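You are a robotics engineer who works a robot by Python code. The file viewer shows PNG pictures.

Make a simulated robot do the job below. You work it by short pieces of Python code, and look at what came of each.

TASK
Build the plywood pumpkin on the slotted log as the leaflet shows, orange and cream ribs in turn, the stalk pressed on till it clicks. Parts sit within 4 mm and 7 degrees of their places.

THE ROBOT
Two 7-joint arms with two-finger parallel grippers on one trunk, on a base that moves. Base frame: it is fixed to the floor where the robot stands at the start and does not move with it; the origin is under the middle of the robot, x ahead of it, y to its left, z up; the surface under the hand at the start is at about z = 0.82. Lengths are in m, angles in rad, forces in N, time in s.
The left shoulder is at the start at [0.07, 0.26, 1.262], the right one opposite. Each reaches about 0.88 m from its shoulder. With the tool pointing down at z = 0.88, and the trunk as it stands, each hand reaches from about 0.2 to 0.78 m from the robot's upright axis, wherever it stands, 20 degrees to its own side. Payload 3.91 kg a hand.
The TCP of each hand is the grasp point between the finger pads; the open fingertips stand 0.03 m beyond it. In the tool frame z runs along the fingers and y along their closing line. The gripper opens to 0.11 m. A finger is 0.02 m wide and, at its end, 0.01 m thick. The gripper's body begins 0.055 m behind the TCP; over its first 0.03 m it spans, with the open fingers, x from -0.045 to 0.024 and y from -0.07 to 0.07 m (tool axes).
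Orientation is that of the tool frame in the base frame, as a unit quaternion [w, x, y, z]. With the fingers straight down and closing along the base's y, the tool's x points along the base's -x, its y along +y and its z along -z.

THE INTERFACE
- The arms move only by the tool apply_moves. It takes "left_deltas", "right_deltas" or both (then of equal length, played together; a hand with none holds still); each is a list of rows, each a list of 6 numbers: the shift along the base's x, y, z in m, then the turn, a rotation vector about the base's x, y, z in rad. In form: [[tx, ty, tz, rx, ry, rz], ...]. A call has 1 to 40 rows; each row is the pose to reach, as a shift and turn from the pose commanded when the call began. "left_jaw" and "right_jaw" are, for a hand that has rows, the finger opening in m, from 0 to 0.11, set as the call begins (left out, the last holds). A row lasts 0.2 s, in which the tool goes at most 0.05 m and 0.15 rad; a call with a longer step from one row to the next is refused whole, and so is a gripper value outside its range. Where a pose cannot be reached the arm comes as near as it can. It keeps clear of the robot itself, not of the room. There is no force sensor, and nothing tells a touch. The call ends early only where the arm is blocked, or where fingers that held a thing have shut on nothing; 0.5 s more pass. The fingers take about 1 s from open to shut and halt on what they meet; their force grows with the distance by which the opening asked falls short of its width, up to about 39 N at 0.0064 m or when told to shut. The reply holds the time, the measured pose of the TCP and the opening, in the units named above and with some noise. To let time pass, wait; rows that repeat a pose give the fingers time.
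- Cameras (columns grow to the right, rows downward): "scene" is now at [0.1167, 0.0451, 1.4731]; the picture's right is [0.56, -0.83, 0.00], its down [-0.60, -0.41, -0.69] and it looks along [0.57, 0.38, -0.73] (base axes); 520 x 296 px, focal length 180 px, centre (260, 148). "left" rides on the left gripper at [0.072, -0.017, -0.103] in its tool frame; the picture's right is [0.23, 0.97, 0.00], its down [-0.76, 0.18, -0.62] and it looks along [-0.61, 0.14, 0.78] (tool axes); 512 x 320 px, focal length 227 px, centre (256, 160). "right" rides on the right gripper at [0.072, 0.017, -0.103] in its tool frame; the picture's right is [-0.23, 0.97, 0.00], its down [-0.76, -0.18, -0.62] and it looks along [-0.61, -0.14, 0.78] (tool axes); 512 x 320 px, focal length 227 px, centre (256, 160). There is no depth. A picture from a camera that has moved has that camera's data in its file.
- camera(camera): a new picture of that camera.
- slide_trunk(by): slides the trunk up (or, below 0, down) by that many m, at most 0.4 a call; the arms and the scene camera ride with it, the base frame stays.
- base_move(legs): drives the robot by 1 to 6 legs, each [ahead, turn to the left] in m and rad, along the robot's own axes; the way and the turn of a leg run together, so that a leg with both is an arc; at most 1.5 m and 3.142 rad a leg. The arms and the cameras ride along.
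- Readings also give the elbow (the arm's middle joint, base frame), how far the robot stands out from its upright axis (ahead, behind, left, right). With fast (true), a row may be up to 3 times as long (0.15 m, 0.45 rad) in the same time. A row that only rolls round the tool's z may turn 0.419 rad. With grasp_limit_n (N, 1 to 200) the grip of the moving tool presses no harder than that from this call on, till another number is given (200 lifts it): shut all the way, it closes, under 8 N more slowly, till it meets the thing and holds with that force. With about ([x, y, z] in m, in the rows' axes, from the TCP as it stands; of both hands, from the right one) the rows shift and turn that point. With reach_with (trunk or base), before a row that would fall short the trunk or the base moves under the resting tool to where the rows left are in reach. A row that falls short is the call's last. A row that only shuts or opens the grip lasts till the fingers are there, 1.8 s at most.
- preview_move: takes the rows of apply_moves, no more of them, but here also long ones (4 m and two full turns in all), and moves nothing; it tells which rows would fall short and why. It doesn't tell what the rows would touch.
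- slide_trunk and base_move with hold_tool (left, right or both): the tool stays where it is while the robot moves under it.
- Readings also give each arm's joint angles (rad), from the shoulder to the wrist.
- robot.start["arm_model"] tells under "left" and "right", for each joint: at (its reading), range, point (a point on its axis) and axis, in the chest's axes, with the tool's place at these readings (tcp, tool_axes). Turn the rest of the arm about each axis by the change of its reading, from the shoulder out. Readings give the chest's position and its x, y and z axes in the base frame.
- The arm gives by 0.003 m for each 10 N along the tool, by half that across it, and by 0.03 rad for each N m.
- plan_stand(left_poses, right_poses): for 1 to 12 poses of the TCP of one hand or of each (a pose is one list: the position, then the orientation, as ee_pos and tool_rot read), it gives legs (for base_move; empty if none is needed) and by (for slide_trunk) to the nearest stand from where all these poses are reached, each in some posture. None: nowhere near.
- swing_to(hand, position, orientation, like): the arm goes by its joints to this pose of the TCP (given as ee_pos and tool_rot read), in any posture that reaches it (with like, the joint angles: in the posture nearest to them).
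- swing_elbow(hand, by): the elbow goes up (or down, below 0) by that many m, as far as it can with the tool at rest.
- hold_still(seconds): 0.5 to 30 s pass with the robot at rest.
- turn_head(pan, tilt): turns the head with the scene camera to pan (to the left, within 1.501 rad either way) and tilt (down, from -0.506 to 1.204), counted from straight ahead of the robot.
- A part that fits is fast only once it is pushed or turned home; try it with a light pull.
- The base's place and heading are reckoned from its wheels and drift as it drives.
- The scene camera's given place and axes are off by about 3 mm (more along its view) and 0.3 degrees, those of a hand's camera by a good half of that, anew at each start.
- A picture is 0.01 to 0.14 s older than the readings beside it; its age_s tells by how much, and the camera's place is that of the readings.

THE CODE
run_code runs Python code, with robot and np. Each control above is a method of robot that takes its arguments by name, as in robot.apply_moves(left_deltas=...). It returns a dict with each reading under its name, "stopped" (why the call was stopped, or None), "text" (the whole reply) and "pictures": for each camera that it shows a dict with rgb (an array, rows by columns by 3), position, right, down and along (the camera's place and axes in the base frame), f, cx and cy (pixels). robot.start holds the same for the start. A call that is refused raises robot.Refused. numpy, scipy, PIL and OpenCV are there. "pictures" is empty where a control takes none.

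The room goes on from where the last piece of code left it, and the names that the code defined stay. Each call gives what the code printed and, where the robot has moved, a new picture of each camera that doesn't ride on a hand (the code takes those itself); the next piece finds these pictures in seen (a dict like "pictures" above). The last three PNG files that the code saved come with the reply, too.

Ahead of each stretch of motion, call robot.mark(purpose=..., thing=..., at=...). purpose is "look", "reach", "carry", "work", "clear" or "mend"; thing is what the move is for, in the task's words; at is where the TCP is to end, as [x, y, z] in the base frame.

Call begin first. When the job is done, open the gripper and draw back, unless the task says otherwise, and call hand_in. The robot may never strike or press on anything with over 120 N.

Request:
begin()

```text
The code runs in /workdir/runs/start0.
clock: 0.0
left_ee_pos: [0.393, 0.4964, 1.1829]
left_tool_rot: [0.0, 0.0, 1.0, 0.001]
left_gripper_width: 0.11
left_joint angles: [-0.236, 2.238, 0.248, 2.002, -1.225, 0.559, 2.267]
left_elbow: [0.1533, 0.5523, 1.4887]
right_ee_pos: [0.571, 0.0158, 1.1193]
right_tool_rot: [0.0, 0.001, 1.0, 0.0]
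right_gripper_width: 0.1102
right_joint angles: [2.227, -0.253, -2.464, 1.318, -0.607, 0.848, -3.002]
right_elbow: [0.3724, -0.1461, 1.4628]
trunk travel left (down, up): [-0.772, 0.168]
robot x, y, heading: [0.0012, -0.0008, -0.001]
stands out: [0.62, 0.284, 0.636, 0.329]
chest position: [0.0003, 0.0004, 1.2617]
chest axes: [[1.0, 0.0, -0.0002], [0.0, 1.0, -0.0003], [0.0002, 0.0003, 1.0]]
head pan, tilt: [0.593, 0.812]
at 0 s; pictures: scene
```

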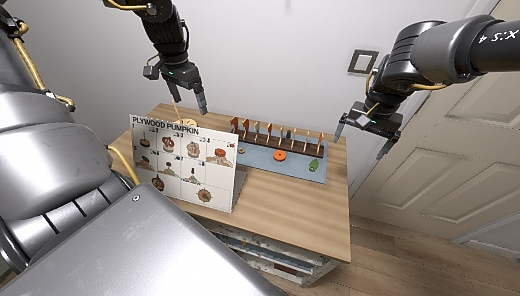

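```python
from PIL import Image
import json
print({k:v for k,v in robot.start.items() if k not in ('pictures',)})
def save(p,name,s=2):
    im=Image.fromarray(p['rgb']); im=im.resize((im.width*s,im.height*s),Image.LANCZOS); im.save(name)
P={}
for c in ('scene','left','right'):
    r=robot.camera(camera=c); P[c]=r['pictures'][c]; save(P[c],c+'.png',3)
    print({k:v for k,v in P[c].items() if k!='rgb'})
```

```text
{'stopped': None, 'text': 'clock: 0.0\nleft_ee_pos: [0.393, 0.4964, 1.1829]\nleft_tool_rot: [0.0, 0.0, 1.0, 0.001]\nleft_gripper_width: 0.11\nleft_joint angles: [-0.236, 2.238, 0.248, 2.002, -1.225, 0.559, 2.267]\nleft_elbow: [0.1533, 0.5523, 1.4887]\nright_ee_pos: [0.571, 0.0158, 1.1193]\nright_tool_rot: [0.0, 0.001, 1.0, 0.0]\nright_gripper_width: 0.1102\nright_joint angles: [2.227, -0.253, -2.464, 1.318, -0.607, 0.848, -3.002]\nright_elbow: [0.3724, -0.1461, 1.4628]\ntrunk travel left (down, up): [-0.772, 0.168]\nrobot x, y, heading: [0.0012, -0.0008, -0.001]\nstands out: [0.62, 0.284, 0.636, 0.329]\nchest position: [0.0003, 0.0004, 1.2617]\nchest axes: [[1.0, 0.0, -0.0002], [0.0, 1.0, -0.0003], [0.0002, 0.0003, 1.0]]\nhead pan, tilt: [0.593, 0.812]', 'clock': 0.0, 'left_ee_pos': [0.393, 0.4964, 1.1829], 'left_tool_rot': [0.0, 0.0, 1.0, 0.001], 'left_gripper_width': 0.11, 'left_joint angles': [-0.236, 2.238, 0.248, 2.002, -1.225, 0.559, 2.267], 'left_elbow': [0.1533, 0.5523, 1.4887], 'right_ee_pos': [0.571, 0.0158, 1.1193], 'right_tool_rot': [0.0, 0.001, 1.0, 0.0], 'right_gripper_width': 0.1102, 'right_joint angles': [2.227, -0.253, -2.464, 1.318, -0.607, 0.848, -3.002], 'right_elbow': [0.3724, -0.1461, 1.4628], 'trunk travel left (down, up)': [-0.772, 0.168], 'robot x, y, heading': [0.0012, -0.0008, -0.001], 'stands out': [0.62, 0.284, 0.636, 0.329], 'chest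 position': [0.0003, 0.0004, 1.2617], 'chest axes': [[1.0, 0.0, -0.0002], [0.0, 1.0, -0.0003], [0.0002, 0.0003, 1.0]], 'head pan, tilt': [0.593, 0.812], 'arm_model': {'left': {'at': [-0.23544, 2.23821, 0.24714, 2.00189, -1.22522, 0.55885, 2.26736], 'range': [[-1.15192, 2.96706], [-0.40143, 2.56563], [-2.56563, 2.56563], [0.03491, 2.51327], [-1.46608, 1.46608], [-2.00713, 2.00713], [-3.00197, 3.00197]], 'point': [[0.0698, 0.1875, 0.0001], [0.0698, 0.2598, 0.0002], [0.0862, 0.349, 0.0685], [0.155, 0.5523, 0.2268], [0.3661, 0.4644, 0.1766], [0.3925, 0.4959, 0.1109], [0.3925, 0.496, 0.0559]], 'axis': [[0.0, -1.0, -0.0003], [0.9725, 0.0001, -0.2331], [-0.1443, -0.7853, -0.6021], [0.0604, 0.6003, -0.7975], [-0.5437, -0.6502, -0.5306], [-0.7671, 0.6415, 0.0], [-0.0003, -0.0004, 1.0]], 'slides': [False, False, False, False, False, False, False], 'tcp': [0.3926, 0.496, -0.0791], 'tool_axes': [[-1.0, -0.0002, -0.0003], [-0.0002, 1.0, 0.0004], [0.0003, 0.0004, -1.0]]}, 'right': {'at': [2.22774, -0.2536, -2.46388, 1.31842, -0.6072, 0.84875, -3.00266], 'range': [[-1.15192, 2.96706], [-0.40143, 2.56563], [-2.56563, 2.56563], [0.03491, 2.51327], [-1.46608, 1.46608], [-2.00713, 2.00713], [-3.00197, 3.00197]], 'point': [[0.0698, -0.1881, 0.0], [0.0698, -0.2605, 0.0], [0.1568, -0.232, 0.0671], [0.3707, -0.1468, 0.2017], [0.5143, 0.0071, 0.0991], [0.572, 0.0151, 0.0478], [0.572, 0.0151, -0.0072]], 'axis': [[0.0, -1.0, -0.0003], [0.6109, 0.0002, -0.7917], [0.7664, 0.2508, 0.5914], [-0.5378, 0.754, 0.3772], [0.6544, 0.0913, 0.7506], [-0.1385, 0.9904, 0.0003], [0.0002, 0.0003, -1.0]], 'slides': [False, False, False, False, False, False, False], 'tcp': [0.572, 0.0152, -0.1422], 'tool_axes': [[-1.0, 0.0, -0.0002], [0.0, 1.0, 0.0003], [0.0002, 0.0003, -1.0]]}}}
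{'position': array([0.1167, 0.0451, 1.4731]), 'right': array([ 5.586e-01, -8.294e-01,  1.000e-04]), 'down': array([-0.6016, -0.4053, -0.6883]), 'along': array([ 0.571 ,  0.3844, -0.7254]), 'f': 180.3, 'cx': 260.0, 'cy': 148.0, 'age_s': 0.027}
{'position': array([0.3202, 0.4792, 1.2867]), 'right': array([-2.289e-01,  9.735e-01,  1.000e-04]), 'down': array([0.7613, 0.1789, 0.6232]), 'along': array([ 0.6067,  0.1426, -0.7821]), 'f': 226.6, 'cx': 256.0, 'cy': 160.0, 'age_s': 0.028}
{'position': array([0.5004, 0.0328, 1.2216]), 'right': array([2.265e-01, 9.741e-01, 9.000e-04]), 'down': array([ 0.7624, -0.1778,  0.6222]), 'along': array([ 0.6061, -0.1402, -0.7829]), 'f': 226.6, 'cx': 256.0, 'cy': 160.0, 'age_s': 0.037}
at 0 s; pictures: scene.png, left.png, right.png
```

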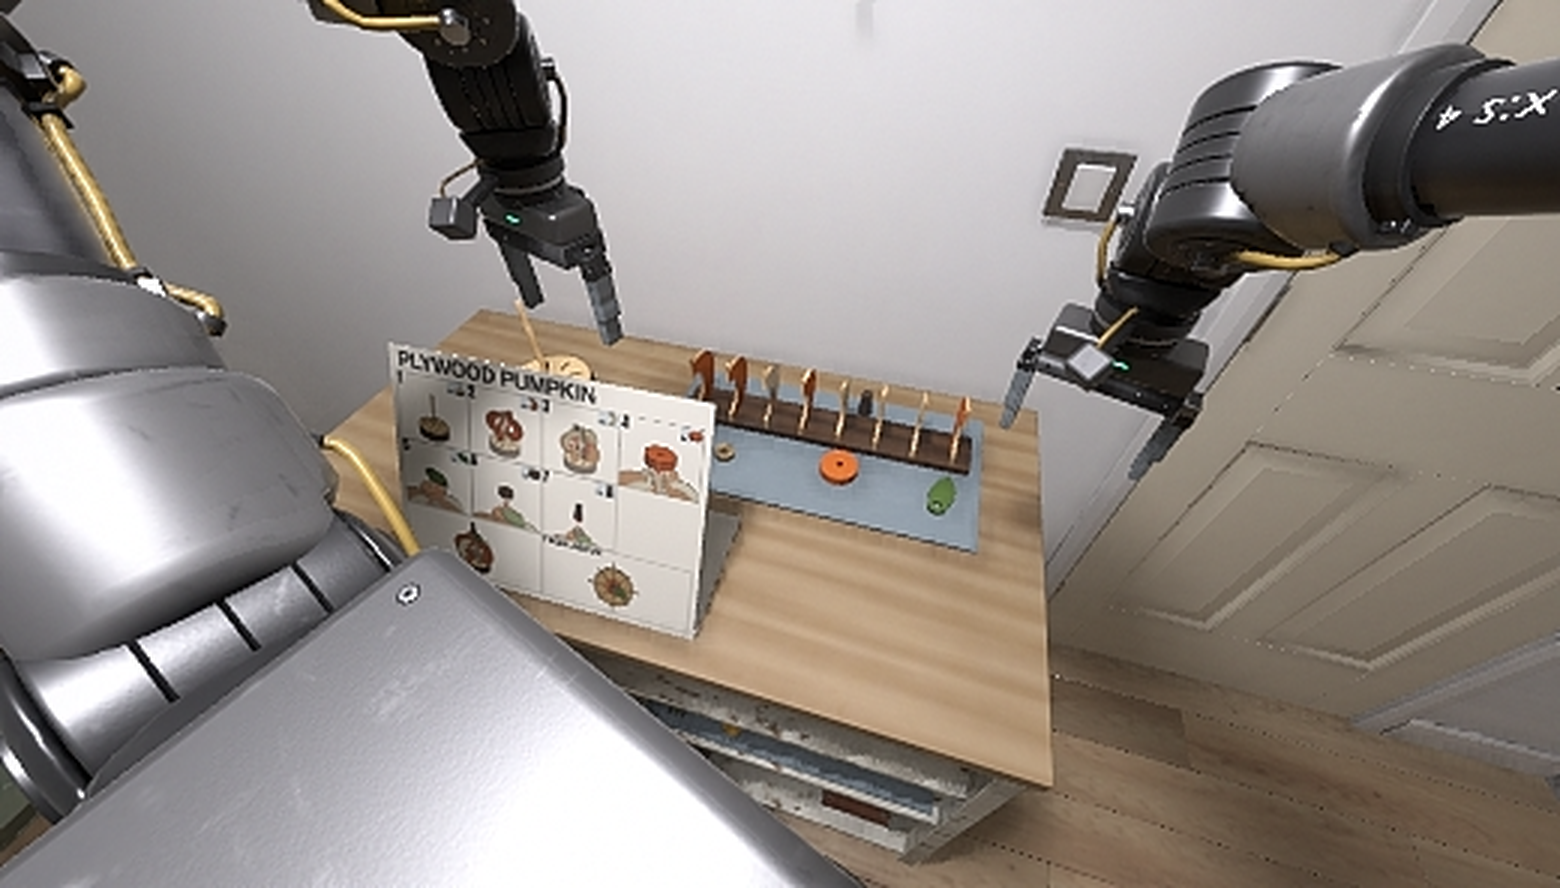

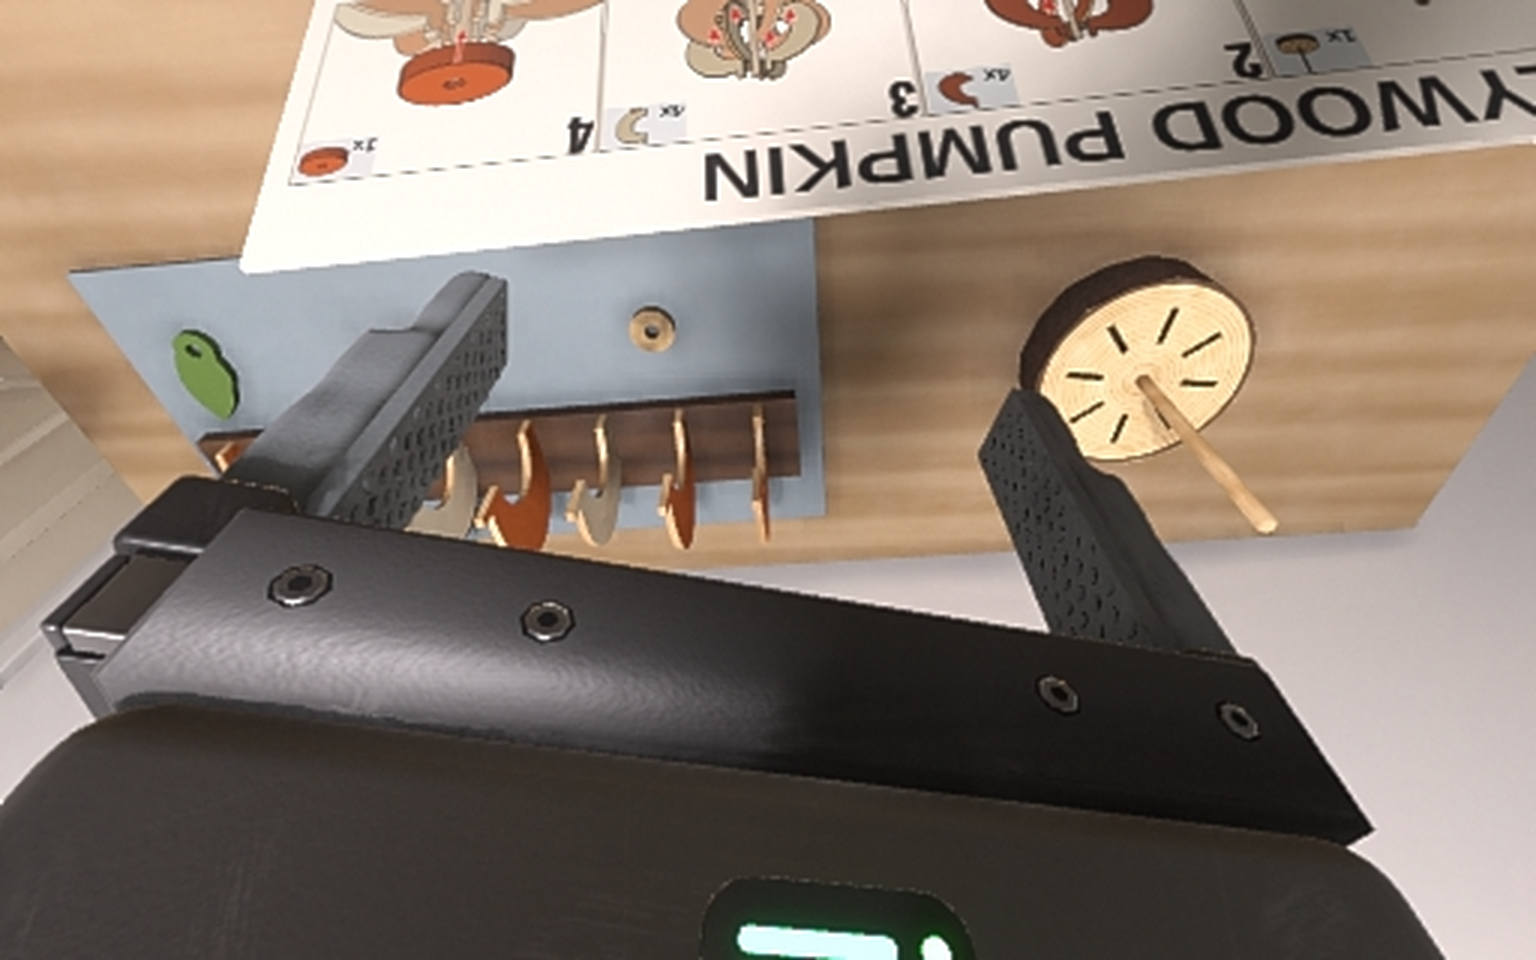

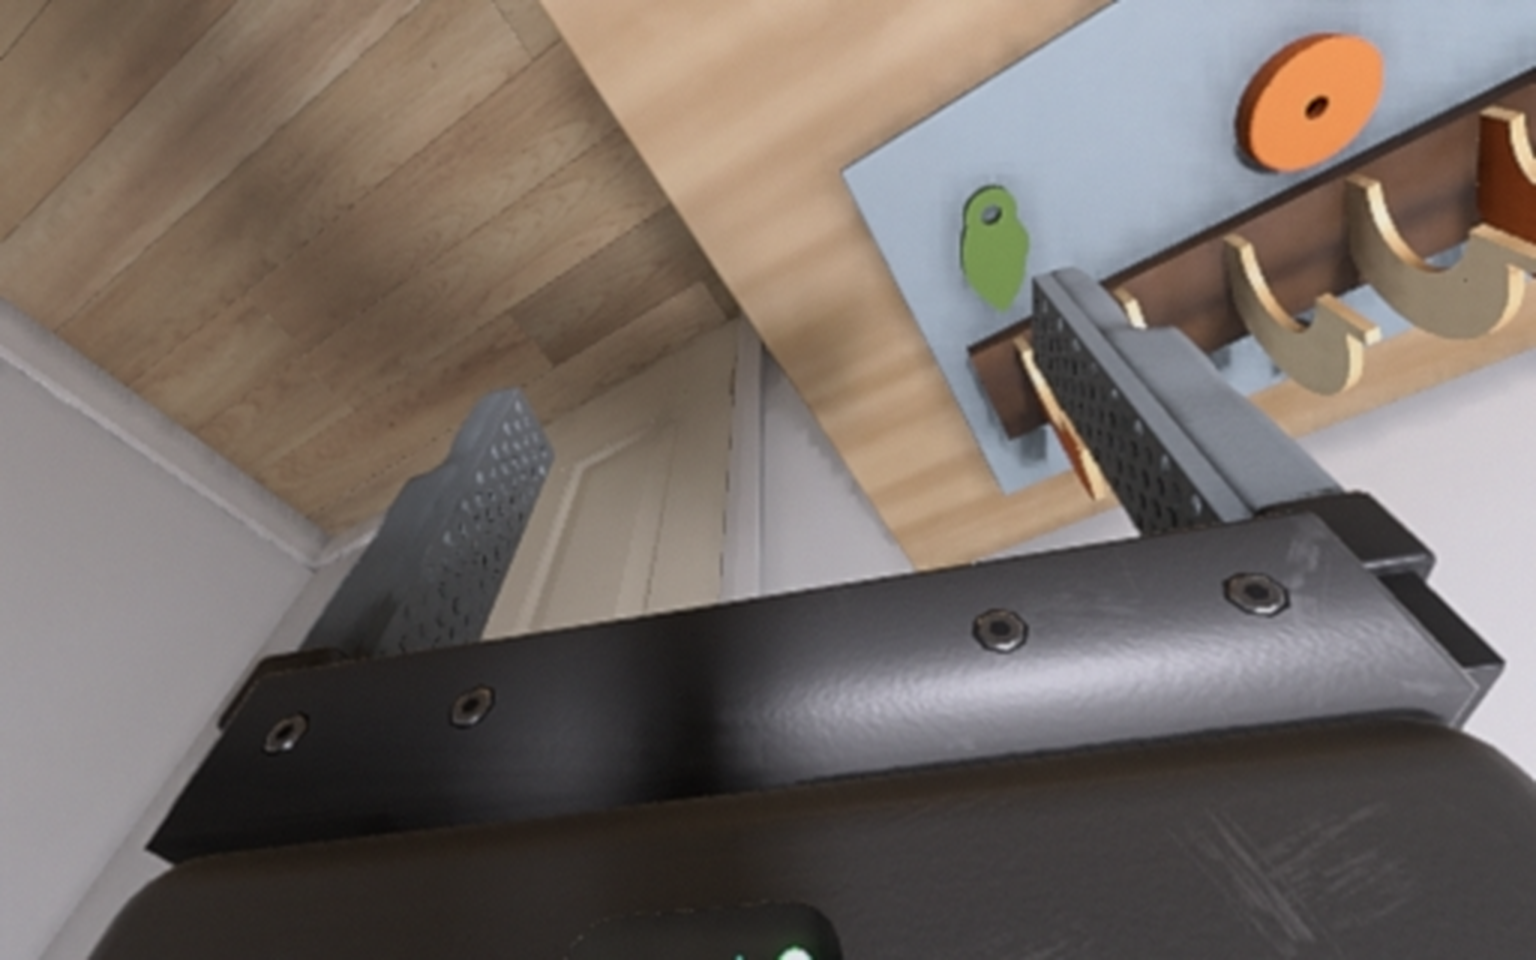

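```python
def grab(c,n=6):
    ps=[robot.camera(camera=c)['pictures'][c] for _ in range(n)]
    p=dict(ps[-1]); p['rgb']=np.clip(np.mean([q['rgb'].astype(float) for q in ps],0),0,255).astype(np.uint8)
    for k in ('position','right','down','along'): p[k]=np.mean([q[k] for q in ps],0)
    return p
def crop(p,box,name,s=6,rot=0):
    im=Image.fromarray(p['rgb']).crop(box); im=im.resize((im.width*s,im.height*s),Image.BICUBIC)
    if rot: im=im.rotate(rot)
    im.save(name)
S0=grab('scene');L0=grab('left');R0=grab('right')
crop(S0,(120,100,260,220),'a.png',10)
crop(L0,(70,0,512,110),'b.png',4,180)
crop(S0,(220,105,340,190),'c.png',12)
```

```text
at 0 s; pictures: a.png, b.png, c.png
```

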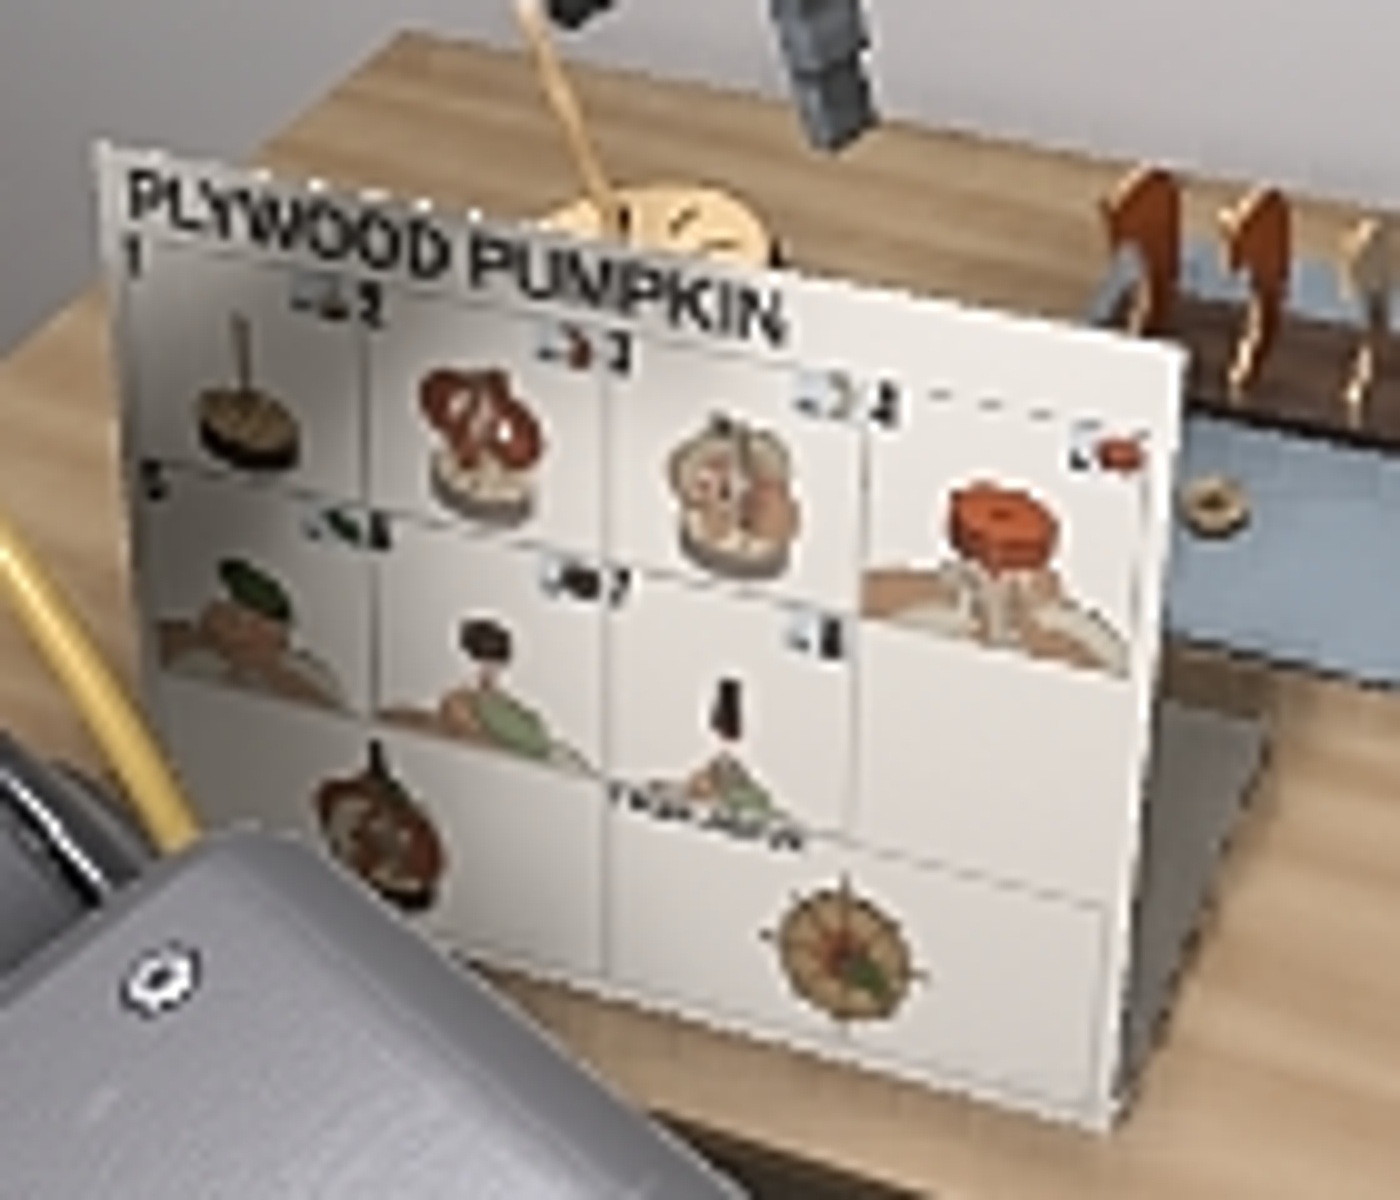

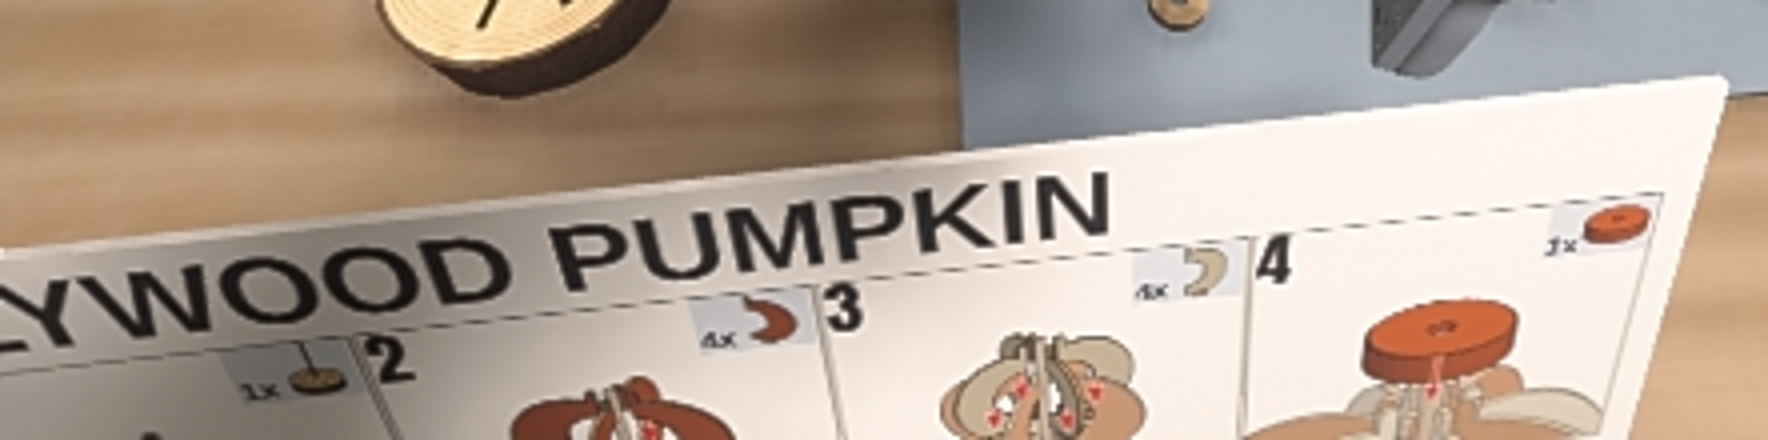

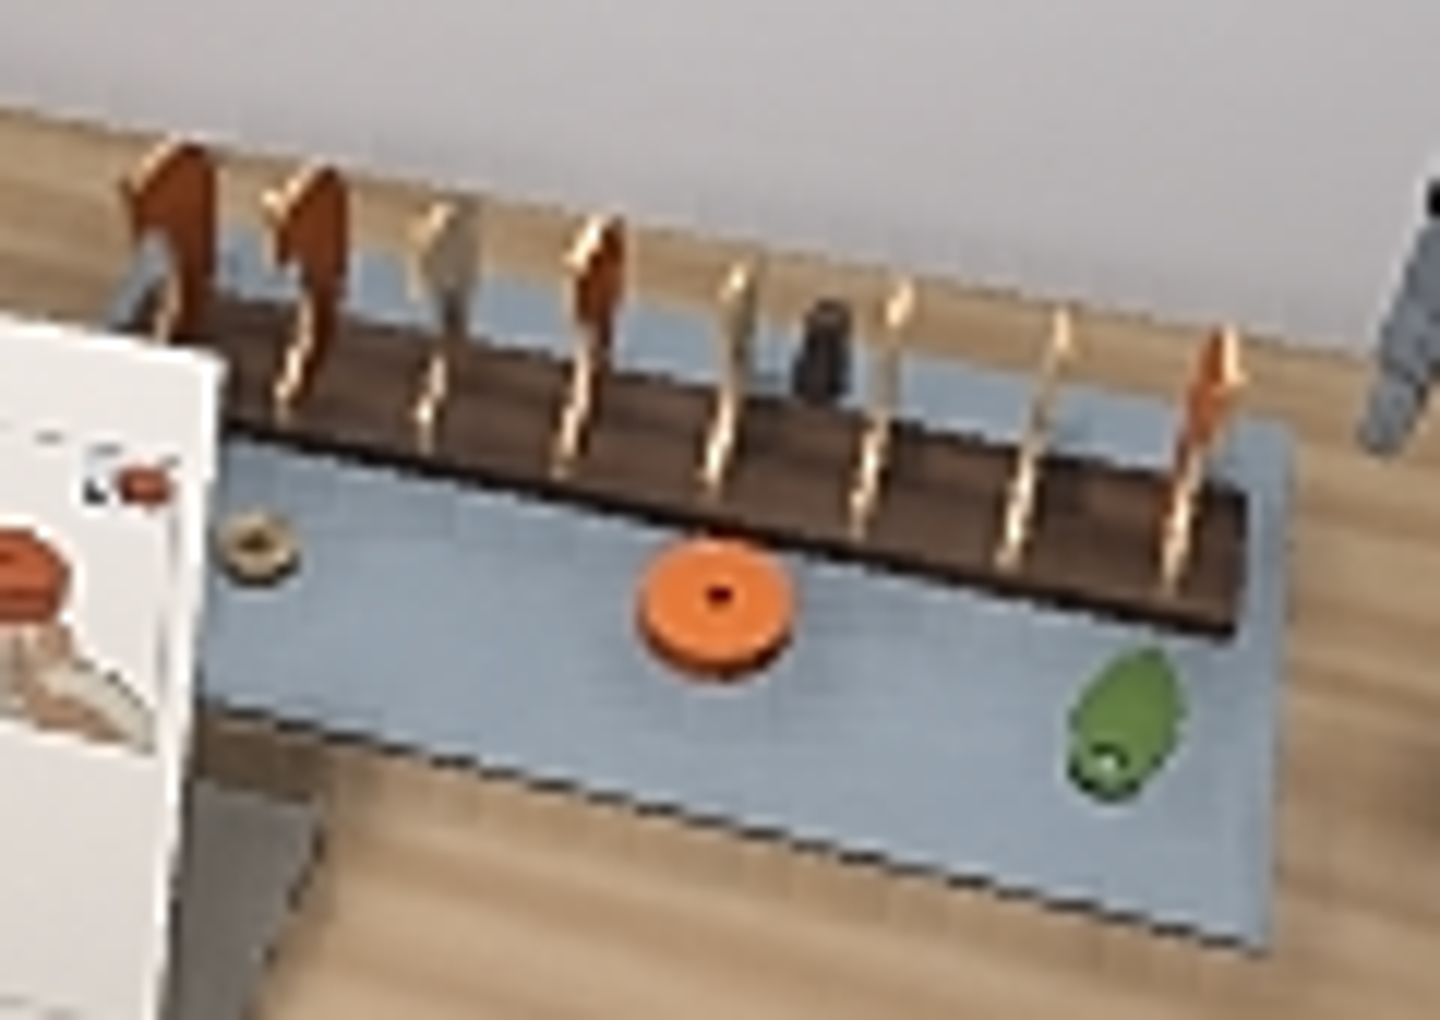

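```python
def ray(p,u,v):
    d=p['along']+p['right']*(u-p['cx'])/p['f']+p['down']*(v-p['cy'])/p['f']
    return np.array(p['position'],float),d/np.linalg.norm(d)
def onz(p,u,v,z):
    o,d=ray(p,u,v); return o+d*(z-o[2])/d[2]
def proj(p,X):
    X=np.asarray(X,float)-p['position']; z=X@p['along']
    return np.stack([p['cx']+p['f']*(X@p['right'])/z,p['cy']+p['f']*(X@p['down'])/z],-1)
def tri(obs):
    A=np.zeros((3,3));b=np.zeros(3)
    for p,u,v in obs:
        o,d=ray(p,u,v);M=np.eye(3)-np.outer(d,d);A+=M;b+=M@o
    X=np.linalg.solve(A,b)
    return X,[np.round(proj(p,X)-[u,v],1) for p,u,v in obs]
np.set_printoptions(precision=4,suppress=True,linewidth=160)
print('mat corner',tri([(S0,220+1268/12,105+953/12),(L0,70/3,271/3),(R0,843/3,172/3)]))
print('leaf hole',tri([(S0,220+1106/12,105+762/12),(L0,192/3,347/3),(R0,991/3,213/3)]))
print('cap hole',tri([(S0,220+720/12,105+596/12),(R0,1317/3,106/3)]))
print('washer',tri([(S0,220+256/12,105+542/12),(L0,652/3,331/3)]))
print('dowel top',tri([(S0,518/3,301/3),(L0,1268/3,525/3)]))
print('dowel base',tri([(S0,120+612/10,100+222/10),(L0,1143/3,381/3)]))
print('leaflet TR',tri([(S0,120+1187/10,100+350/10),(L0,242/3,271/3)]))
for n,(u,v) in dict(tbl_nr=(1053,785),tbl_fr=(1038,410),tbl_fl=(480,310),lf_br=(695,638),lf_back=(740,517),matfr=(983,421)).items(): print(n,onz(S0,u/3,v/3,0.82))
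print('leaflet TL',onz(S0,120+9.7,100+14.5,1.05))
print(onz(L0,1418/3,527/3,0.82))
```

```text
mat corner (array([0.6066, 0.048 , 0.8259]), [array([-0.5, -0.5]), array([-0. , -0.4]), array([-1.5,  0.4])])
leaf hole (array([0.6421, 0.1242, 0.8389]), [array([-0.2, -0.4]), array([-0. , -0.3]), array([-0.9,  0. ])])
cap hole (array([0.6203, 0.2743, 0.8551]), [array([-0.1, -0.2]), array([-0.7, -0.3])])
washer (array([0.5548, 0.4484, 0.8372]), [array([-0.,  0.]), array([-0.1,  0.1])])
dowel top (array([0.5016, 0.798 , 1.0152]), [array([-0.4,  0.2]), array([-1.1,  0.9])])
dowel base (array([0.4754, 0.7491, 0.9252]), [array([-0.4,  0.2]), array([-1. ,  0.9])])
leaflet TR (array([0.4342, 0.3405, 1.0832]), [array([ 0.2, -0.2]), array([ 0.3, -0.8])])
tbl_nr [ 0.3835 -0.1181  0.82  ]
tbl_fr [0.9548 0.0588 0.82  ]
tbl_fl [0.5995 1.157  0.82  ]
lf_br [0.2963 0.2932 0.82  ]
lf_back [0.4747 0.3572 0.82  ]
matfr [0.8731 0.1299 0.82  ]
leaflet TL [0.3143 0.795  1.05  ]
[0.5984 1.165  0.82  ]
at 0 s; pictures: none, as the robot has not moved
```

```python
from scipy.spatial.transform import Rotation as Rot
def Rdown(yaw):  # yaw: heading of the tool's x (camera side) in the base frame
    c,s=np.cos(yaw),np.sin(yaw)
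    return np.array([[c,s,0],[s,-c,0],[0,0,-1.]])
def q_of(R):
    x,y,z,w=Rot.from_matrix(R).as_quat(); return [float(w),float(x),float(y),float(z)]
def R_of(q): return Rot.from_quat([q[1],q[2],q[3],q[0]]).as_matrix()
th=np.radians(17.6); A=np.array([np.cos(th),np.sin(th),0]);B=np.array([-np.sin(th),np.cos(th),0]);Z=np.array([0,0,1.])
def ab(X): X=np.asarray(X); return np.array([X@A,X@B,X[2]])
def W(a,b,z): return a*A+b*B+z*Z
print('room corner',ab(onz(R0,325/3,548/3,0)),onz(R0,325/3,548/3,0),onz(R0,0,300/3,0))
for z in (0.84,0.85,0.86,0.87): print('dowel base',onz(L0,1143/3,381/3,z))
for (u,v) in [(283,415),(425,445),(563,470),(712,497),(857,535),(1008,565),(1170,595)]: print('rib foot',ab(onz(S0,220+u/12,105+v/12,0.84)))
print('stalk top',ab(onz(S0,220+830/12,105+310/12,0.87)))
print('cab foot',ab(onz(S0,905/3,858/3,0.0)),ab(onz(S0,905/3,858/3,0.1)))
poses=[list(W(0.77,0.613,0.97))+q_of(Rdown(th+np.pi)),list(W(0.717,0.67,0.97))+q_of(Rdown(th+np.pi)),list(W(0.717,0.613,1.10))+q_of(Rdown(th+np.pi)),list(W(0.78,-0.07,0.94))+q_of(Rdown(th+np.pi)),list(W(0.81,0.03,0.87))+q_of(Rdown(th+np.pi)),list(W(0.65,-0.07,0.86))+q_of(Rdown(th+np.pi))]
poses=[[float(x) for x in p] for p in poses]
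print(robot.plan_stand(left_poses=poses)['text'])
print(robot.plan_stand(left_poses=poses[:3])['text'])
print(robot.plan_stand(right_poses=poses)['text'])
```

```text
room corner [ 0.9442 -1.6738  0.    ] [ 1.4061 -1.3099  0.    ] [ 0.6914 -1.5042  0.    ]
dowel base [0.5093 0.8137 0.84  ]
dowel base [0.5051 0.8062 0.85  ]
dowel base [0.5009 0.7987 0.86  ]
dowel base [0.4966 0.7912 0.87  ]
rib foot [0.7343 0.2731 0.84  ]
rib foot [0.734  0.2103 0.84  ]
rib foot [0.736  0.1514 0.84  ]
rib foot [0.7381 0.0893 0.84  ]
rib foot [0.7338 0.0291 0.84  ]
rib foot [ 0.7345 -0.0308  0.84  ]
rib foot [ 0.7364 -0.0933  0.84  ]
stalk top [0.8308 0.0607 0.87  ]
cab foot [ 0.3518 -0.2093  0.    ] [ 0.3364 -0.1945  0.1   ]
legs: [[0.0, -1.326], [-0.3092, 0.0], [0.0, 0.279]]
by: -0.1
legs: [[0.0, -1.326], [-0.3092, 0.0], [0.0, 0.803]]
by: 0.0
legs: [[0.0, -1.326], [-0.3092, 0.0], [0.0, 2.897]]
by: -0.1
at 0 s; pictures: scene
```

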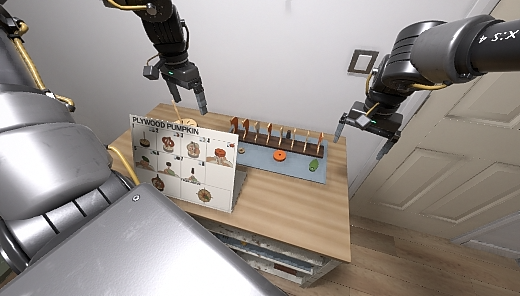

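```python
AM=robot.start['arm_model']['left']
def fk(q,AM=AM):
    R=np.eye(3);t=np.zeros(3);pts=[];axs=[]
    for i in range(7):
        p=np.array(AM['point'][i]);a=np.array(AM['axis'][i]);a/=np.linalg.norm(a)
        pts.append(R@p+t);axs.append(R@a)
        Ri=Rot.from_rotvec(a*(q[i]-AM['at'][i])).as_matrix()
        t=R@(p-Ri@p)+t;R=R@Ri
    return R@np.array(AM['tcp'])+t,R@np.array(AM['tool_axes']).T,np.array(pts),np.array(axs)
RG=np.array(AM['range'])
def ik(p,R,q0,it=200):
    q=np.array(q0,float)
    for _ in range(it):
        t,Rt,pts,axs=fk(q)
        e=np.r_[p-t,0.3*Rot.from_matrix(R@Rt.T).as_rotvec()]
        if np.linalg.norm(e)<1e-5:break
        J=np.vstack([np.cross(axs,t-pts).T,0.3*axs.T])
        dq=J.T@np.linalg.solve(J@J.T+1e-4*np.eye(6),e); dq*=min(1,0.2/np.abs(dq).max())
        q=q+dq; q[:6]=np.clip(q[:6],RG[:6,0]+.03,RG[:6,1]-.03)
    return q,np.linalg.norm(e)
def Rz(a): return Rot.from_rotvec([0,0,a]).as_matrix()
q0=np.array(AM['at'])
T=dict(logfar=(0.775,0.65,0.96),loghi=(0.775,0.65,1.05),top=(0.72,0.61,1.12),lognear=(0.66,0.6,0.96),rib1=(0.78,0.335,0.93),rib8=(0.78,-0.093,0.93),washer=(0.664,0.261,0.86),leaf=(0.66,-0.075,0.86),stalk=(0.83,0.06,0.88))
for (sa,sb,hd,dz) in [(0.019,0.309,-1.047,-0.1),(0.019,0.309,-1.326,-0.1),(0.016,0.26,-1.326,0),(0.016,0.26,-1.326,-0.05),(0.0,0.25,-1.264,0),(0.0,0.25,-1.264,-0.05)]:
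    C=W(sa,sb,1.262+dz);Rc=Rz(hd);print(sa,sb,hd,dz,'shoulder',ab(C+Rc@[0.07,0.26,0]))
    for n,x in T.items():
        q,e=ik(Rc.T@(W(*x)-C),Rc.T@Rdown(th+np.pi),q0)
        t,Rt,pts,axs=fk(q)
        print('  ',n,round(e,4),np.round(q,2),'elb',np.round(ab(C+Rc@pts[3]),2),'j5',np.round(ab(C+Rc@pts[4]),2))
```

```text
0.019 0.309 -1.047 -0.1 shoulder [0.288  0.2965 1.162 ]
   logfar 0.0 [ 1.09  2.27 -1.8   0.94 -1.24  0.6   1.66] elb [0.55 0.56 1.26] j5 [0.77 0.61 1.21]
   loghi 0.0 [ 0.88  2.26 -1.67  0.76 -1.43  0.77  1.46] elb [0.56 0.53 1.3 ] j5 [0.78 0.6  1.3 ]
   top 0.0 [ 0.79  2.53 -1.45  1.23 -1.44  0.71  1.71] elb [0.48 0.55 1.37] j5 [0.71 0.56 1.37]
   lognear 0.0598 [ 1.3   2.54 -1.54  1.68 -1.44  0.22  1.98] elb [0.46 0.62 1.24] j5 [0.68 0.54 1.21]
   rib1 0.0 [ 0.77  2.08 -1.28  1.65 -1.11  0.32  2.63] elb [0.6  0.47 1.28] j5 [0.76 0.32 1.19]
   rib8 0.0006 [-1.12  2.41  0.16  0.92 -0.73  0.87  3.27] elb [0.59 0.09 1.26] j5 [ 0.72 -0.09  1.17]
   washer 0.0 [ 0.59  2.   -1.25  2.11 -0.87  0.02  3.1 ] elb [0.62 0.44 1.28] j5 [0.66 0.26 1.13]
   leaf 0.0 [-1.1   2.25  0.48  1.47 -0.88  0.35  3.47] elb [0.62 0.13 1.25] j5 [ 0.63 -0.07  1.12]
   stalk 0.0 [-0.99  2.02  0.26  1.09 -0.96  0.56  2.91] elb [0.65 0.21 1.23] j5 [0.79 0.05 1.14]
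0.019 0.309 -1.326 -0.1 shoulder [0.2741 0.2229 1.162 ]
   logfar 0.02 [ 1.22  2.37 -2.54  0.59 -0.77  1.13  1.8 ] elb [0.57 0.46 1.23] j5 [0.76 0.58 1.19]
   loghi 0.021 [ 1.02  2.4  -2.54  0.62 -0.61  1.31  1.93] elb [0.56 0.45 1.28] j5 [0.75 0.57 1.26]
   top 0.0028 [ 0.88  2.54 -2.07  0.73 -1.44  1.03  1.31] elb [0.53 0.45 1.34] j5 [0.74 0.54 1.35]
   lognear 0.0566 [ 0.79  2.54 -2.54  1.55 -0.1   0.68  2.32] elb [0.52 0.44 1.36] j5 [0.65 0.53 1.19]
   rib1 0.0 [ 1.11  2.38 -1.68  1.51 -1.15  0.35  2.4 ] elb [0.57 0.43 1.27] j5 [0.76 0.32 1.19]
   rib8 0.0 [-0.7   1.94  0.09  1.01 -1.15  0.57  2.92] elb [0.62 0.09 1.25] j5 [ 0.74 -0.1   1.19]
   washer 0.0 [ 1.05  2.35 -1.81  2.05 -0.86  0.05  2.88] elb [0.58 0.42 1.28] j5 [0.66 0.26 1.13]
   leaf 0.0 [-0.41  1.74  0.02  1.61 -1.18  0.14  3.31] elb [0.64 0.15 1.21] j5 [ 0.65 -0.07  1.13]
   stalk 0.0 [ 0.46  1.78 -1.01  1.1  -1.15  0.4   2.68] elb [0.65 0.21 1.22] j5 [0.8  0.05 1.14]
0.016 0.26 -1.326 0 shoulder [0.2711 0.1739 1.262 ]
   logfar 0.2365 [ 1.58  2.41 -2.54  0.21 -0.05  1.35  2.32] elb [0.55 0.43 1.23] j5 [0.73 0.58 1.22]
   loghi 0.181 [ 1.37  2.39 -2.54  0.32 -0.18  1.4   2.22] elb [0.56 0.42 1.29] j5 [0.74 0.57 1.29]
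   top 0.0 [ 1.16  2.46 -2.27  0.51 -1.36  0.99  1.25] elb [0.54 0.42 1.35] j5 [0.74 0.55 1.35]
   lognear 0.0785 [ 1.16  2.54 -2.54  1.3  -0.41  0.62  2.05] elb [0.52 0.45 1.36] j5 [0.68 0.51 1.2 ]
   rib1 0.0 [ 1.25  2.32 -2.06  1.39 -0.88  0.33  2.34] elb [0.58 0.39 1.32] j5 [0.76 0.32 1.19]
   rib8 0.0 [-0.77  1.75  0.12  1.11 -1.02  0.39  2.94] elb [0.64 0.08 1.29] j5 [ 0.75 -0.1   1.19]
   washer 0.0 [ 1.1   2.2  -2.28  1.89 -0.45 -0.01  2.77] elb [0.6  0.34 1.34] j5 [0.66 0.26 1.13]
   leaf 0.0 [-0.13  1.58 -0.43  1.6  -1.01 -0.    3.23] elb [0.65 0.12 1.25] j5 [ 0.66 -0.07  1.13]
   stalk 0.0 [ 0.53  1.72 -1.5   1.14 -0.69  0.47  2.86] elb [0.65 0.16 1.28] j5 [0.8  0.05 1.14]
0.016 0.26 -1.326 -0.05 shoulder [0.2711 0.1739 1.212 ]
   logfar 0.2042 [ 1.46  2.4  -2.54  0.28 -0.15  1.37  2.24] elb [0.56 0.42 1.22] j5 [0.74 0.57 1.21]
   loghi 0.1662 [ 1.29  2.41 -2.54  0.29 -0.12  1.48  2.27] elb [0.55 0.42 1.26] j5 [0.73 0.57 1.27]
   top 0.0 [ 1.04  2.44 -2.42  0.53 -1.26  1.22  1.31] elb [0.55 0.41 1.33] j5 [0.74 0.54 1.34]
   lognear 0.0791 [ 1.02  2.54 -2.54  1.35 -0.32  0.69  2.12] elb [0.52 0.43 1.35] j5 [0.67 0.51 1.19]
   rib1 0.0 [ 1.21  2.38 -1.89  1.42 -1.04  0.34  2.29] elb [0.57 0.4  1.29] j5 [0.76 0.32 1.19]
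   rib8 0.0 [-0.48  1.75  0.02  1.11 -1.22  0.34  2.85] elb [0.64 0.09 1.26] j5 [ 0.75 -0.1   1.19]
   washer 0.0 [ 1.13  2.35 -2.07  1.96 -0.7   0.01  2.73] elb [0.57 0.38 1.3 ] j5 [0.66 0.26 1.13]
   leaf 0.0 [ 0.07  1.7  -0.61  1.69 -1.02  0.07  3.3 ] elb [0.65 0.13 1.25] j5 [ 0.65 -0.07  1.13]
   stalk 0.0 [ 0.61  1.8  -1.42  1.19 -0.86  0.45  2.78] elb [0.65 0.18 1.26] j5 [0.8  0.05 1.14]
0.0 0.25 -1.264 0 shoulder [0.26   0.1799 1.262 ]
   logfar 0.232 [ 1.6   2.32 -2.54  0.17 -0.04  1.36  2.34] elb [0.55 0.43 1.23] j5 [0.72 0.58 1.22]
   loghi 0.1908 [ 1.41  2.33 -2.54  0.23 -0.05  1.45  2.34] elb [0.55 0.43 1.28] j5 [0.73 0.58 1.28]
   top 0.0 [ 1.14  2.37 -2.3   0.49 -1.31  1.05  1.29] elb [0.54 0.42 1.35] j5 [0.74 0.55 1.35]
   lognear 0.0164 [ 1.15  2.54 -2.54  1.25 -0.42  0.64  2.06] elb [0.49 0.47 1.36] j5 [0.65 0.55 1.21]
   rib1 0.0 [ 1.19  2.22 -2.05  1.36 -0.83  0.38  2.37] elb [0.58 0.38 1.33] j5 [0.76 0.32 1.19]
   rib8 0.0 [-1.    1.86  0.21  1.06 -0.9   0.5   2.99] elb [0.62 0.07 1.3 ] j5 [ 0.74 -0.1   1.19]
   washer 0.0 [ 0.99  2.11 -2.21  1.85 -0.4   0.02  2.79] elb [0.6  0.33 1.34] j5 [0.66 0.26 1.13]
   leaf 0.0 [-0.94  1.76  0.19  1.57 -0.81  0.11  3.3 ] elb [0.63 0.1  1.28] j5 [ 0.65 -0.07  1.13]
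   stalk 0.0 [ 0.37  1.63 -1.18  1.   -0.88  0.45  2.69] elb [0.64 0.17 1.26] j5 [0.8  0.05 1.14]
0.0 0.25 -1.264 -0.05 shoulder [0.26   0.1799 1.212 ]
   logfar 0.2121 [ 1.49  2.33 -2.54  0.22 -0.05  1.4   2.34] elb [0.55 0.43 1.21] j5 [0.73 0.58 1.2 ]
   loghi 0.1678 [ 1.33  2.33 -2.54  0.21 -0.02  1.52  2.37] elb [0.55 0.43 1.25] j5 [0.72 0.58 1.27]
   top 0.0 [ 1.01  2.36 -2.41  0.52 -1.21  1.26  1.37] elb [0.54 0.41 1.33] j5 [0.74 0.54 1.33]
   lognear 0.0192 [ 1.01  2.54 -2.54  1.31 -0.31  0.72  2.14] elb [0.49 0.45 1.35] j5 [0.64 0.55 1.2 ]
   rib1 0.0 [ 1.15  2.28 -1.87  1.38 -1.    0.38  2.31] elb [0.57 0.39 1.3 ] j5 [0.76 0.31 1.19]
   rib8 0.0 [-0.77  1.87  0.13  1.08 -1.06  0.49  2.92] elb [0.62 0.08 1.27] j5 [ 0.74 -0.1   1.19]
   washer 0.0 [ 1.05  2.26 -2.02  1.93 -0.66  0.05  2.75] elb [0.57 0.38 1.31] j5 [0.66 0.26 1.13]
   leaf 0.0 [-0.5   1.66  0.05  1.62 -1.11  0.06  3.23] elb [0.64 0.14 1.23] j5 [ 0.66 -0.07  1.13]
   stalk 0.0 [ 0.44  1.71 -1.14  1.06 -1.    0.44  2.66] elb [0.64 0.18 1.24] j5 [0.8  0.04 1.14]
at 0 s; pictures: none, as the robot has not moved
```

```python
t0,Rt0,pts0,axs0=fk(np.zeros(7)); print(pts0,axs0,t0,Rt0)
SH=pts0[1]
# table over (q4,q5): wrist point and j6 axis, with q1..3=0
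g4=np.linspace(0.2,2.51,120);g5=np.linspace(-1.46,1.46,59)
def rotabout(a,ang): return Rot.from_rotvec(np.outer(ang,a)).as_matrix()
def wrist(q4,q5):
    R4=rotabout(axs0[3],q4);R5=rotabout(axs0[4],q5)
    w=np.einsum('nij,j->ni',R5,pts0[5]-pts0[4])+pts0[4]
    w=np.einsum('nij,nj->ni',R4,w-pts0[3])+pts0[3]
    return w-SH,R4@R5
G4,G5=np.meshgrid(g4,g5); D=np.linalg.norm(wrist(G4.ravel(),G5.ravel())[0],axis=1).reshape(G4.shape)
print(D.max(),g4[D[29].argmax()])
```

```text
[[ 0.0698  0.1875  0.0001]
 [ 0.0698  0.2598  0.0002]
 [ 0.0698  0.2598 -0.1133]
 [ 0.1009  0.2599 -0.3782]
 [ 0.0699  0.2599 -0.6103]
 [ 0.0699  0.2599 -0.6878]
 [ 0.0699  0.2599 -0.7428]] [[ 0.     -1.     -0.0003]
 [ 1.      0.      0.0002]
 [-0.0002 -0.0002  1.    ]
 [ 0.0001 -1.     -0.0002]
 [ 1.      0.0001  0.0001]
 [ 0.0001 -1.     -0.0002]
 [-0.0001 -0.0002  1.    ]] [ 0.07    0.2599 -0.8778] [[-1.     -0.0002  0.0001]
 [-0.0002  1.      0.0002]
 [-0.0001  0.0002 -1.    ]]
0.690755875262771 0.2
at 0 s; pictures: none, as the robot has not moved
```

```python
def ik_all(p,zt=np.array([0,0,-1.])):
    """all (q1..q6) for the TCP p (chest axes) and tool z"""
    w=p-0.19*zt-SH; d=np.linalg.norm(w); u=w/d
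    ok=(D[:,0]>d)&(D[:,-1]<d)
    if not ok.any(): return np.zeros((0,6))
    q5=g5[ok]; q4=np.array([np.interp(d,D[i,::-1],g4[::-1]) for i in np.where(ok)[0]])
    w0,R45=wrist(q4,q5); u0=w0/np.linalg.norm(w0,axis=1)[:,None]
    c=np.cross(u0,u); s=np.linalg.norm(c,axis=1); Ra=Rot.from_rotvec(c/s[:,None]*np.arctan2(s,u0@u)[:,None]).as_matrix()
    a6=np.einsum('nij,j->ni',Ra@R45,[0,-1.,0])
    par=(a6@u); perp=a6-par[:,None]*u; a_=perp@zt;b_=np.cross(u,perp)@zt;c_=-par*(u@zt)
    r=np.hypot(a_,b_); m=np.abs(c_)<r; out=[]
    if not m.any(): return np.zeros((0,6))
    for sg in (1,-1):
        psi=np.arctan2(b_[m],a_[m])+sg*np.arccos(c_[m]/r[m])
        Rs=rotabout(u,psi)@Ra[m]
        e=Rot.from_matrix(Rs).as_euler('YXZ')
        zl=np.einsum('nji,j->ni',Rs@R45[m],zt); q6=np.arctan2(zl[:,0],-zl[:,2])
        for alt in (0,1):
            q1,q2,q3=(-e[:,0],e[:,1],e[:,2]) if not alt else (-e[:,0]+np.pi,np.pi-e[:,1],e[:,2]+np.pi)
            Q=np.stack([q1,q2,q3,q4[m],q5[m],q6],1); Q=(Q+np.pi)%(2*np.pi)-np.pi; out.append(Q)
    return np.vstack(out)
def margin(Q): return np.minimum(Q-RG[:6,0],RG[:6,1]-Q).min(1)
res=[]
import warnings;warnings.filterwarnings('ignore')
for sb in np.arange(0.15,0.45,0.03):
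  for hd in np.radians(np.arange(-70,20,10)):
    for dz in (-0.1,-0.05,0,0.05):
        C=W(0.019,sb,1.262+dz);Rc=Rz(hd);ms=[];ds=[]
        for n,x in T.items():
            p=Rc.T@(W(*x)-C);Q=ik_all(p); ms.append(margin(Q).max() if len(Q) else -1);ds.append(np.linalg.norm(p+0.19*Z-SH))
        res.append((min(ms),sb,np.degrees(hd),dz,max(ds),ms))
res.sort(key=lambda r:-r[0])
for r in res[:20]: print(np.round(r[:5],3),np.round(r[5],2))
```

```text
[  0.454   0.24  -40.      0.05    0.68 ] [0.78 0.63 0.46 0.71 0.46 0.45 0.56 0.46 0.52]
[  0.445   0.21  -40.      0.05    0.662] [0.85 0.69 0.45 0.66 0.54 0.46 0.56 0.46 0.49]
[  0.444   0.3   -50.      0.05    0.681] [0.61 0.55 0.44 0.66 0.77 0.45 0.61 0.46 0.52]
[  0.435   0.18  -30.      0.05    0.683] [0.66 0.71 0.54 0.64 0.43 0.44 0.51 0.46 0.51]
[  0.424   0.15  -30.      0.05    0.666] [0.42 0.75 0.51 0.68 0.44 0.45 0.53 0.46 0.51]
[  0.409   0.27  -50.      0.05    0.663] [0.41 0.51 0.44 0.67 0.78 0.44 0.66 0.47 0.46]
[  0.406   0.18  -40.      0.05    0.654] [0.45 0.69 0.49 0.68 0.71 0.41 0.61 0.46 0.46]
[  0.393   0.18  -30.      0.      0.671] [0.78 0.63 0.46 0.71 0.46 0.39 0.42 0.41 0.46]
[  0.376   0.27  -40.      0.      0.686] [0.66 0.52 0.43 0.66 0.49 0.38 0.42 0.41 0.45]
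[  0.372   0.21  -50.      0.05    0.656] [0.42 0.46 0.37 0.43 0.76 0.37 0.66 0.5  0.48]
[  0.369   0.27  -50.      0.      0.65 ] [0.53 0.47 0.38 0.6  0.7  0.37 0.57 0.41 0.39]
[  0.363   0.15  -40.      0.05    0.672] [0.42 0.63 0.51 0.71 0.79 0.36 0.6  0.47 0.46]
[  0.358   0.15  -40.     -0.05    0.655] [0.67 0.62 0.39 0.56 0.62 0.36 0.52 0.37 0.41]
[  0.358   0.15  -40.      0.      0.662] [0.4  0.67 0.45 0.64 0.71 0.36 0.6  0.42 0.41]
[  0.358   0.15  -30.      0.      0.654] [0.79 0.67 0.43 0.66 0.47 0.39 0.43 0.41 0.36]
[  0.358   0.24  -40.      0.      0.667] [0.69 0.56 0.38 0.61 0.64 0.39 0.42 0.41 0.36]
[  0.358   0.3   -50.      0.      0.669] [0.55 0.5  0.37 0.57 0.7  0.39 0.59 0.41 0.36]
[  0.356   0.24  -50.      0.05    0.645] [0.36 0.51 0.4  0.56 0.78 0.41 0.66 0.49 0.46]
[  0.35    0.21  -40.      0.      0.649] [0.76 0.61 0.38 0.57 0.69 0.35 0.42 0.41 0.37]
[  0.348   0.21  -30.     -0.05    0.681] [0.66 0.53 0.41 0.66 0.5  0.35 0.46 0.37 0.37]
at 0 s; pictures: none, as the robot has not moved
```

```python
CMD={'p':np.array(robot.start['left_ee_pos']),'R':Rdown(np.pi)}
def rows_to(way,vmax=0.04,wmax=0.13,ease=True,p0=None,R0=None):
    """way: list of (p,R) ; returns rows relative to the commanded pose"""
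    p0=CMD['p'] if p0 is None else p0; R0=CMD['R'] if R0 is None else R0
    rows=[];pp,Rp=p0,R0
    for p,R in way:
        rv=Rot.from_matrix(R@Rp.T).as_rotvec()
        n=max(1,int(np.ceil(max(np.linalg.norm(p-pp)/vmax,np.linalg.norm(rv)/wmax))))
        for i in range(1,n+1):
            s=i/n; Ri=Rot.from_rotvec(rv*s).as_matrix()@Rp
            rows.append([float(x) for x in np.r_[pp+(p-pp)*s-p0,Rot.from_matrix(Ri@R0.T).as_rotvec()]])
        pp,Rp=p,R
    return rows
Rl=Rot.from_rotvec(-0.15*B).as_matrix()@Rdown(np.pi)
way=[(W(0.44,0.41,1.16),Rot.from_rotvec(-0.08*B).as_matrix()@Rdown(np.pi)),(W(0.385,0.44,1.10),Rl)]
print(robot.preview_move(left_deltas=rows_to(way))['text'])
cam=way[-1][0]+Rl@[0.072,-0.017,-0.103]; print(ab(cam),ab(way[-1][0]+Rl@[0,0,0.03]))
```

```text
every row is in reach
[0.2967 0.4456 1.1908] [0.3895 0.44   1.0703]
at 0 s; pictures: scene
```

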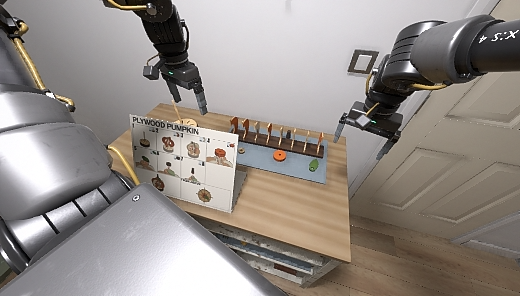

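```python
LAST={}
def go(way,jaw=None,vmax=0.04,wmax=0.13,quiet=False,**kw):
    rows=rows_to(way,vmax,wmax)
    a=dict(left_deltas=rows,**kw)
    if jaw is not None: a['left_jaw']=float(jaw)
    r=robot.apply_moves(**a); LAST.clear();LAST.update(r)
    p=np.array(r['left_ee_pos']);R=R_of(r['left_tool_rot'])
    if r['stopped']:
        print('STOPPED',r['text']); CMD['p'],CMD['R']=p,R
    else: CMD['p'],CMD['R']=np.array(way[-1][0],float),way[-1][1]
    if not quiet: print('t',r['clock'],'p',p,'err mm',np.round(1000*(p-way[-1][0]),1),'rot deg',np.round(np.degrees(Rot.from_matrix(R@way[-1][1].T).as_rotvec()),2),'w',r['left_gripper_width'],'q',r['left_joint angles'],'elb',np.round(ab(r['left_elbow']),3))
    return r
def mark(pu,thing,at): robot.mark(purpose=pu,thing=thing,at=[float(x) for x in at])
Rl=Rot.from_rotvec(-0.07*B).as_matrix()@Rdown(np.pi)
way=[(W(0.45,0.405,1.155),Rot.from_rotvec(-0.04*B).as_matrix()@Rdown(np.pi)),(W(0.385,0.44,1.10),Rl)]
mark('look','leaflet',way[-1][0])
r=go(way); print(r['text'],r['pictures'].keys())
L1=grab('left'); crop(L1,(0,0,512,240),'a.png',3,180)
```

```text
t 1.8 p [0.2337 0.5361 1.0985] err mm [-0.2  0.3 -1.5] rot deg [-0.18 -0.07 -0.12] w 0.11 q [0.52, 2.15, -0.632, 2.428, -1.119, 0.239, 2.178] elb [0.174 0.559 1.442]
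clock: 1.8
left_ee_pos: [0.2337, 0.5361, 1.0985]
left_tool_rot: [0.034, 0.001, 0.999, 0.009]
left_gripper_width: 0.11
left_joint angles: [0.52, 2.15, -0.632, 2.428, -1.119, 0.239, 2.178]
left_elbow: [-0.0036, 0.5853, 1.4416]
right_ee_pos: [0.5709, 0.0162, 1.1192]
right_tool_rot: [0.0, 0.001, 1.0, 0.0]
right_gripper_width: 0.1102
right_joint angles: [2.227, -0.253, -2.464, 1.318, -0.607, 0.848, -3.002]
right_elbow: [0.3724, -0.1461, 1.4628]
left joints allow a turn about the tool's z of: [5.061, -0.698]
trunk travel left (down, up): [-0.772, 0.168]
robot x, y, heading: [0.0012, -0.0008, -0.001]
stands out: [0.62, 0.284, 0.668, 0.329]
chest position: [0.0004, 0.0008, 1.2618]
chest axes: [[1.0, 0.0, -0.0002], [0.0, 1.0, -0.0006], [0.0002, 0.0006, 1.0]]
head pan, tilt: [0.593, 0.812] dict_keys([])
at 2 s; pictures: scene, a.png
```

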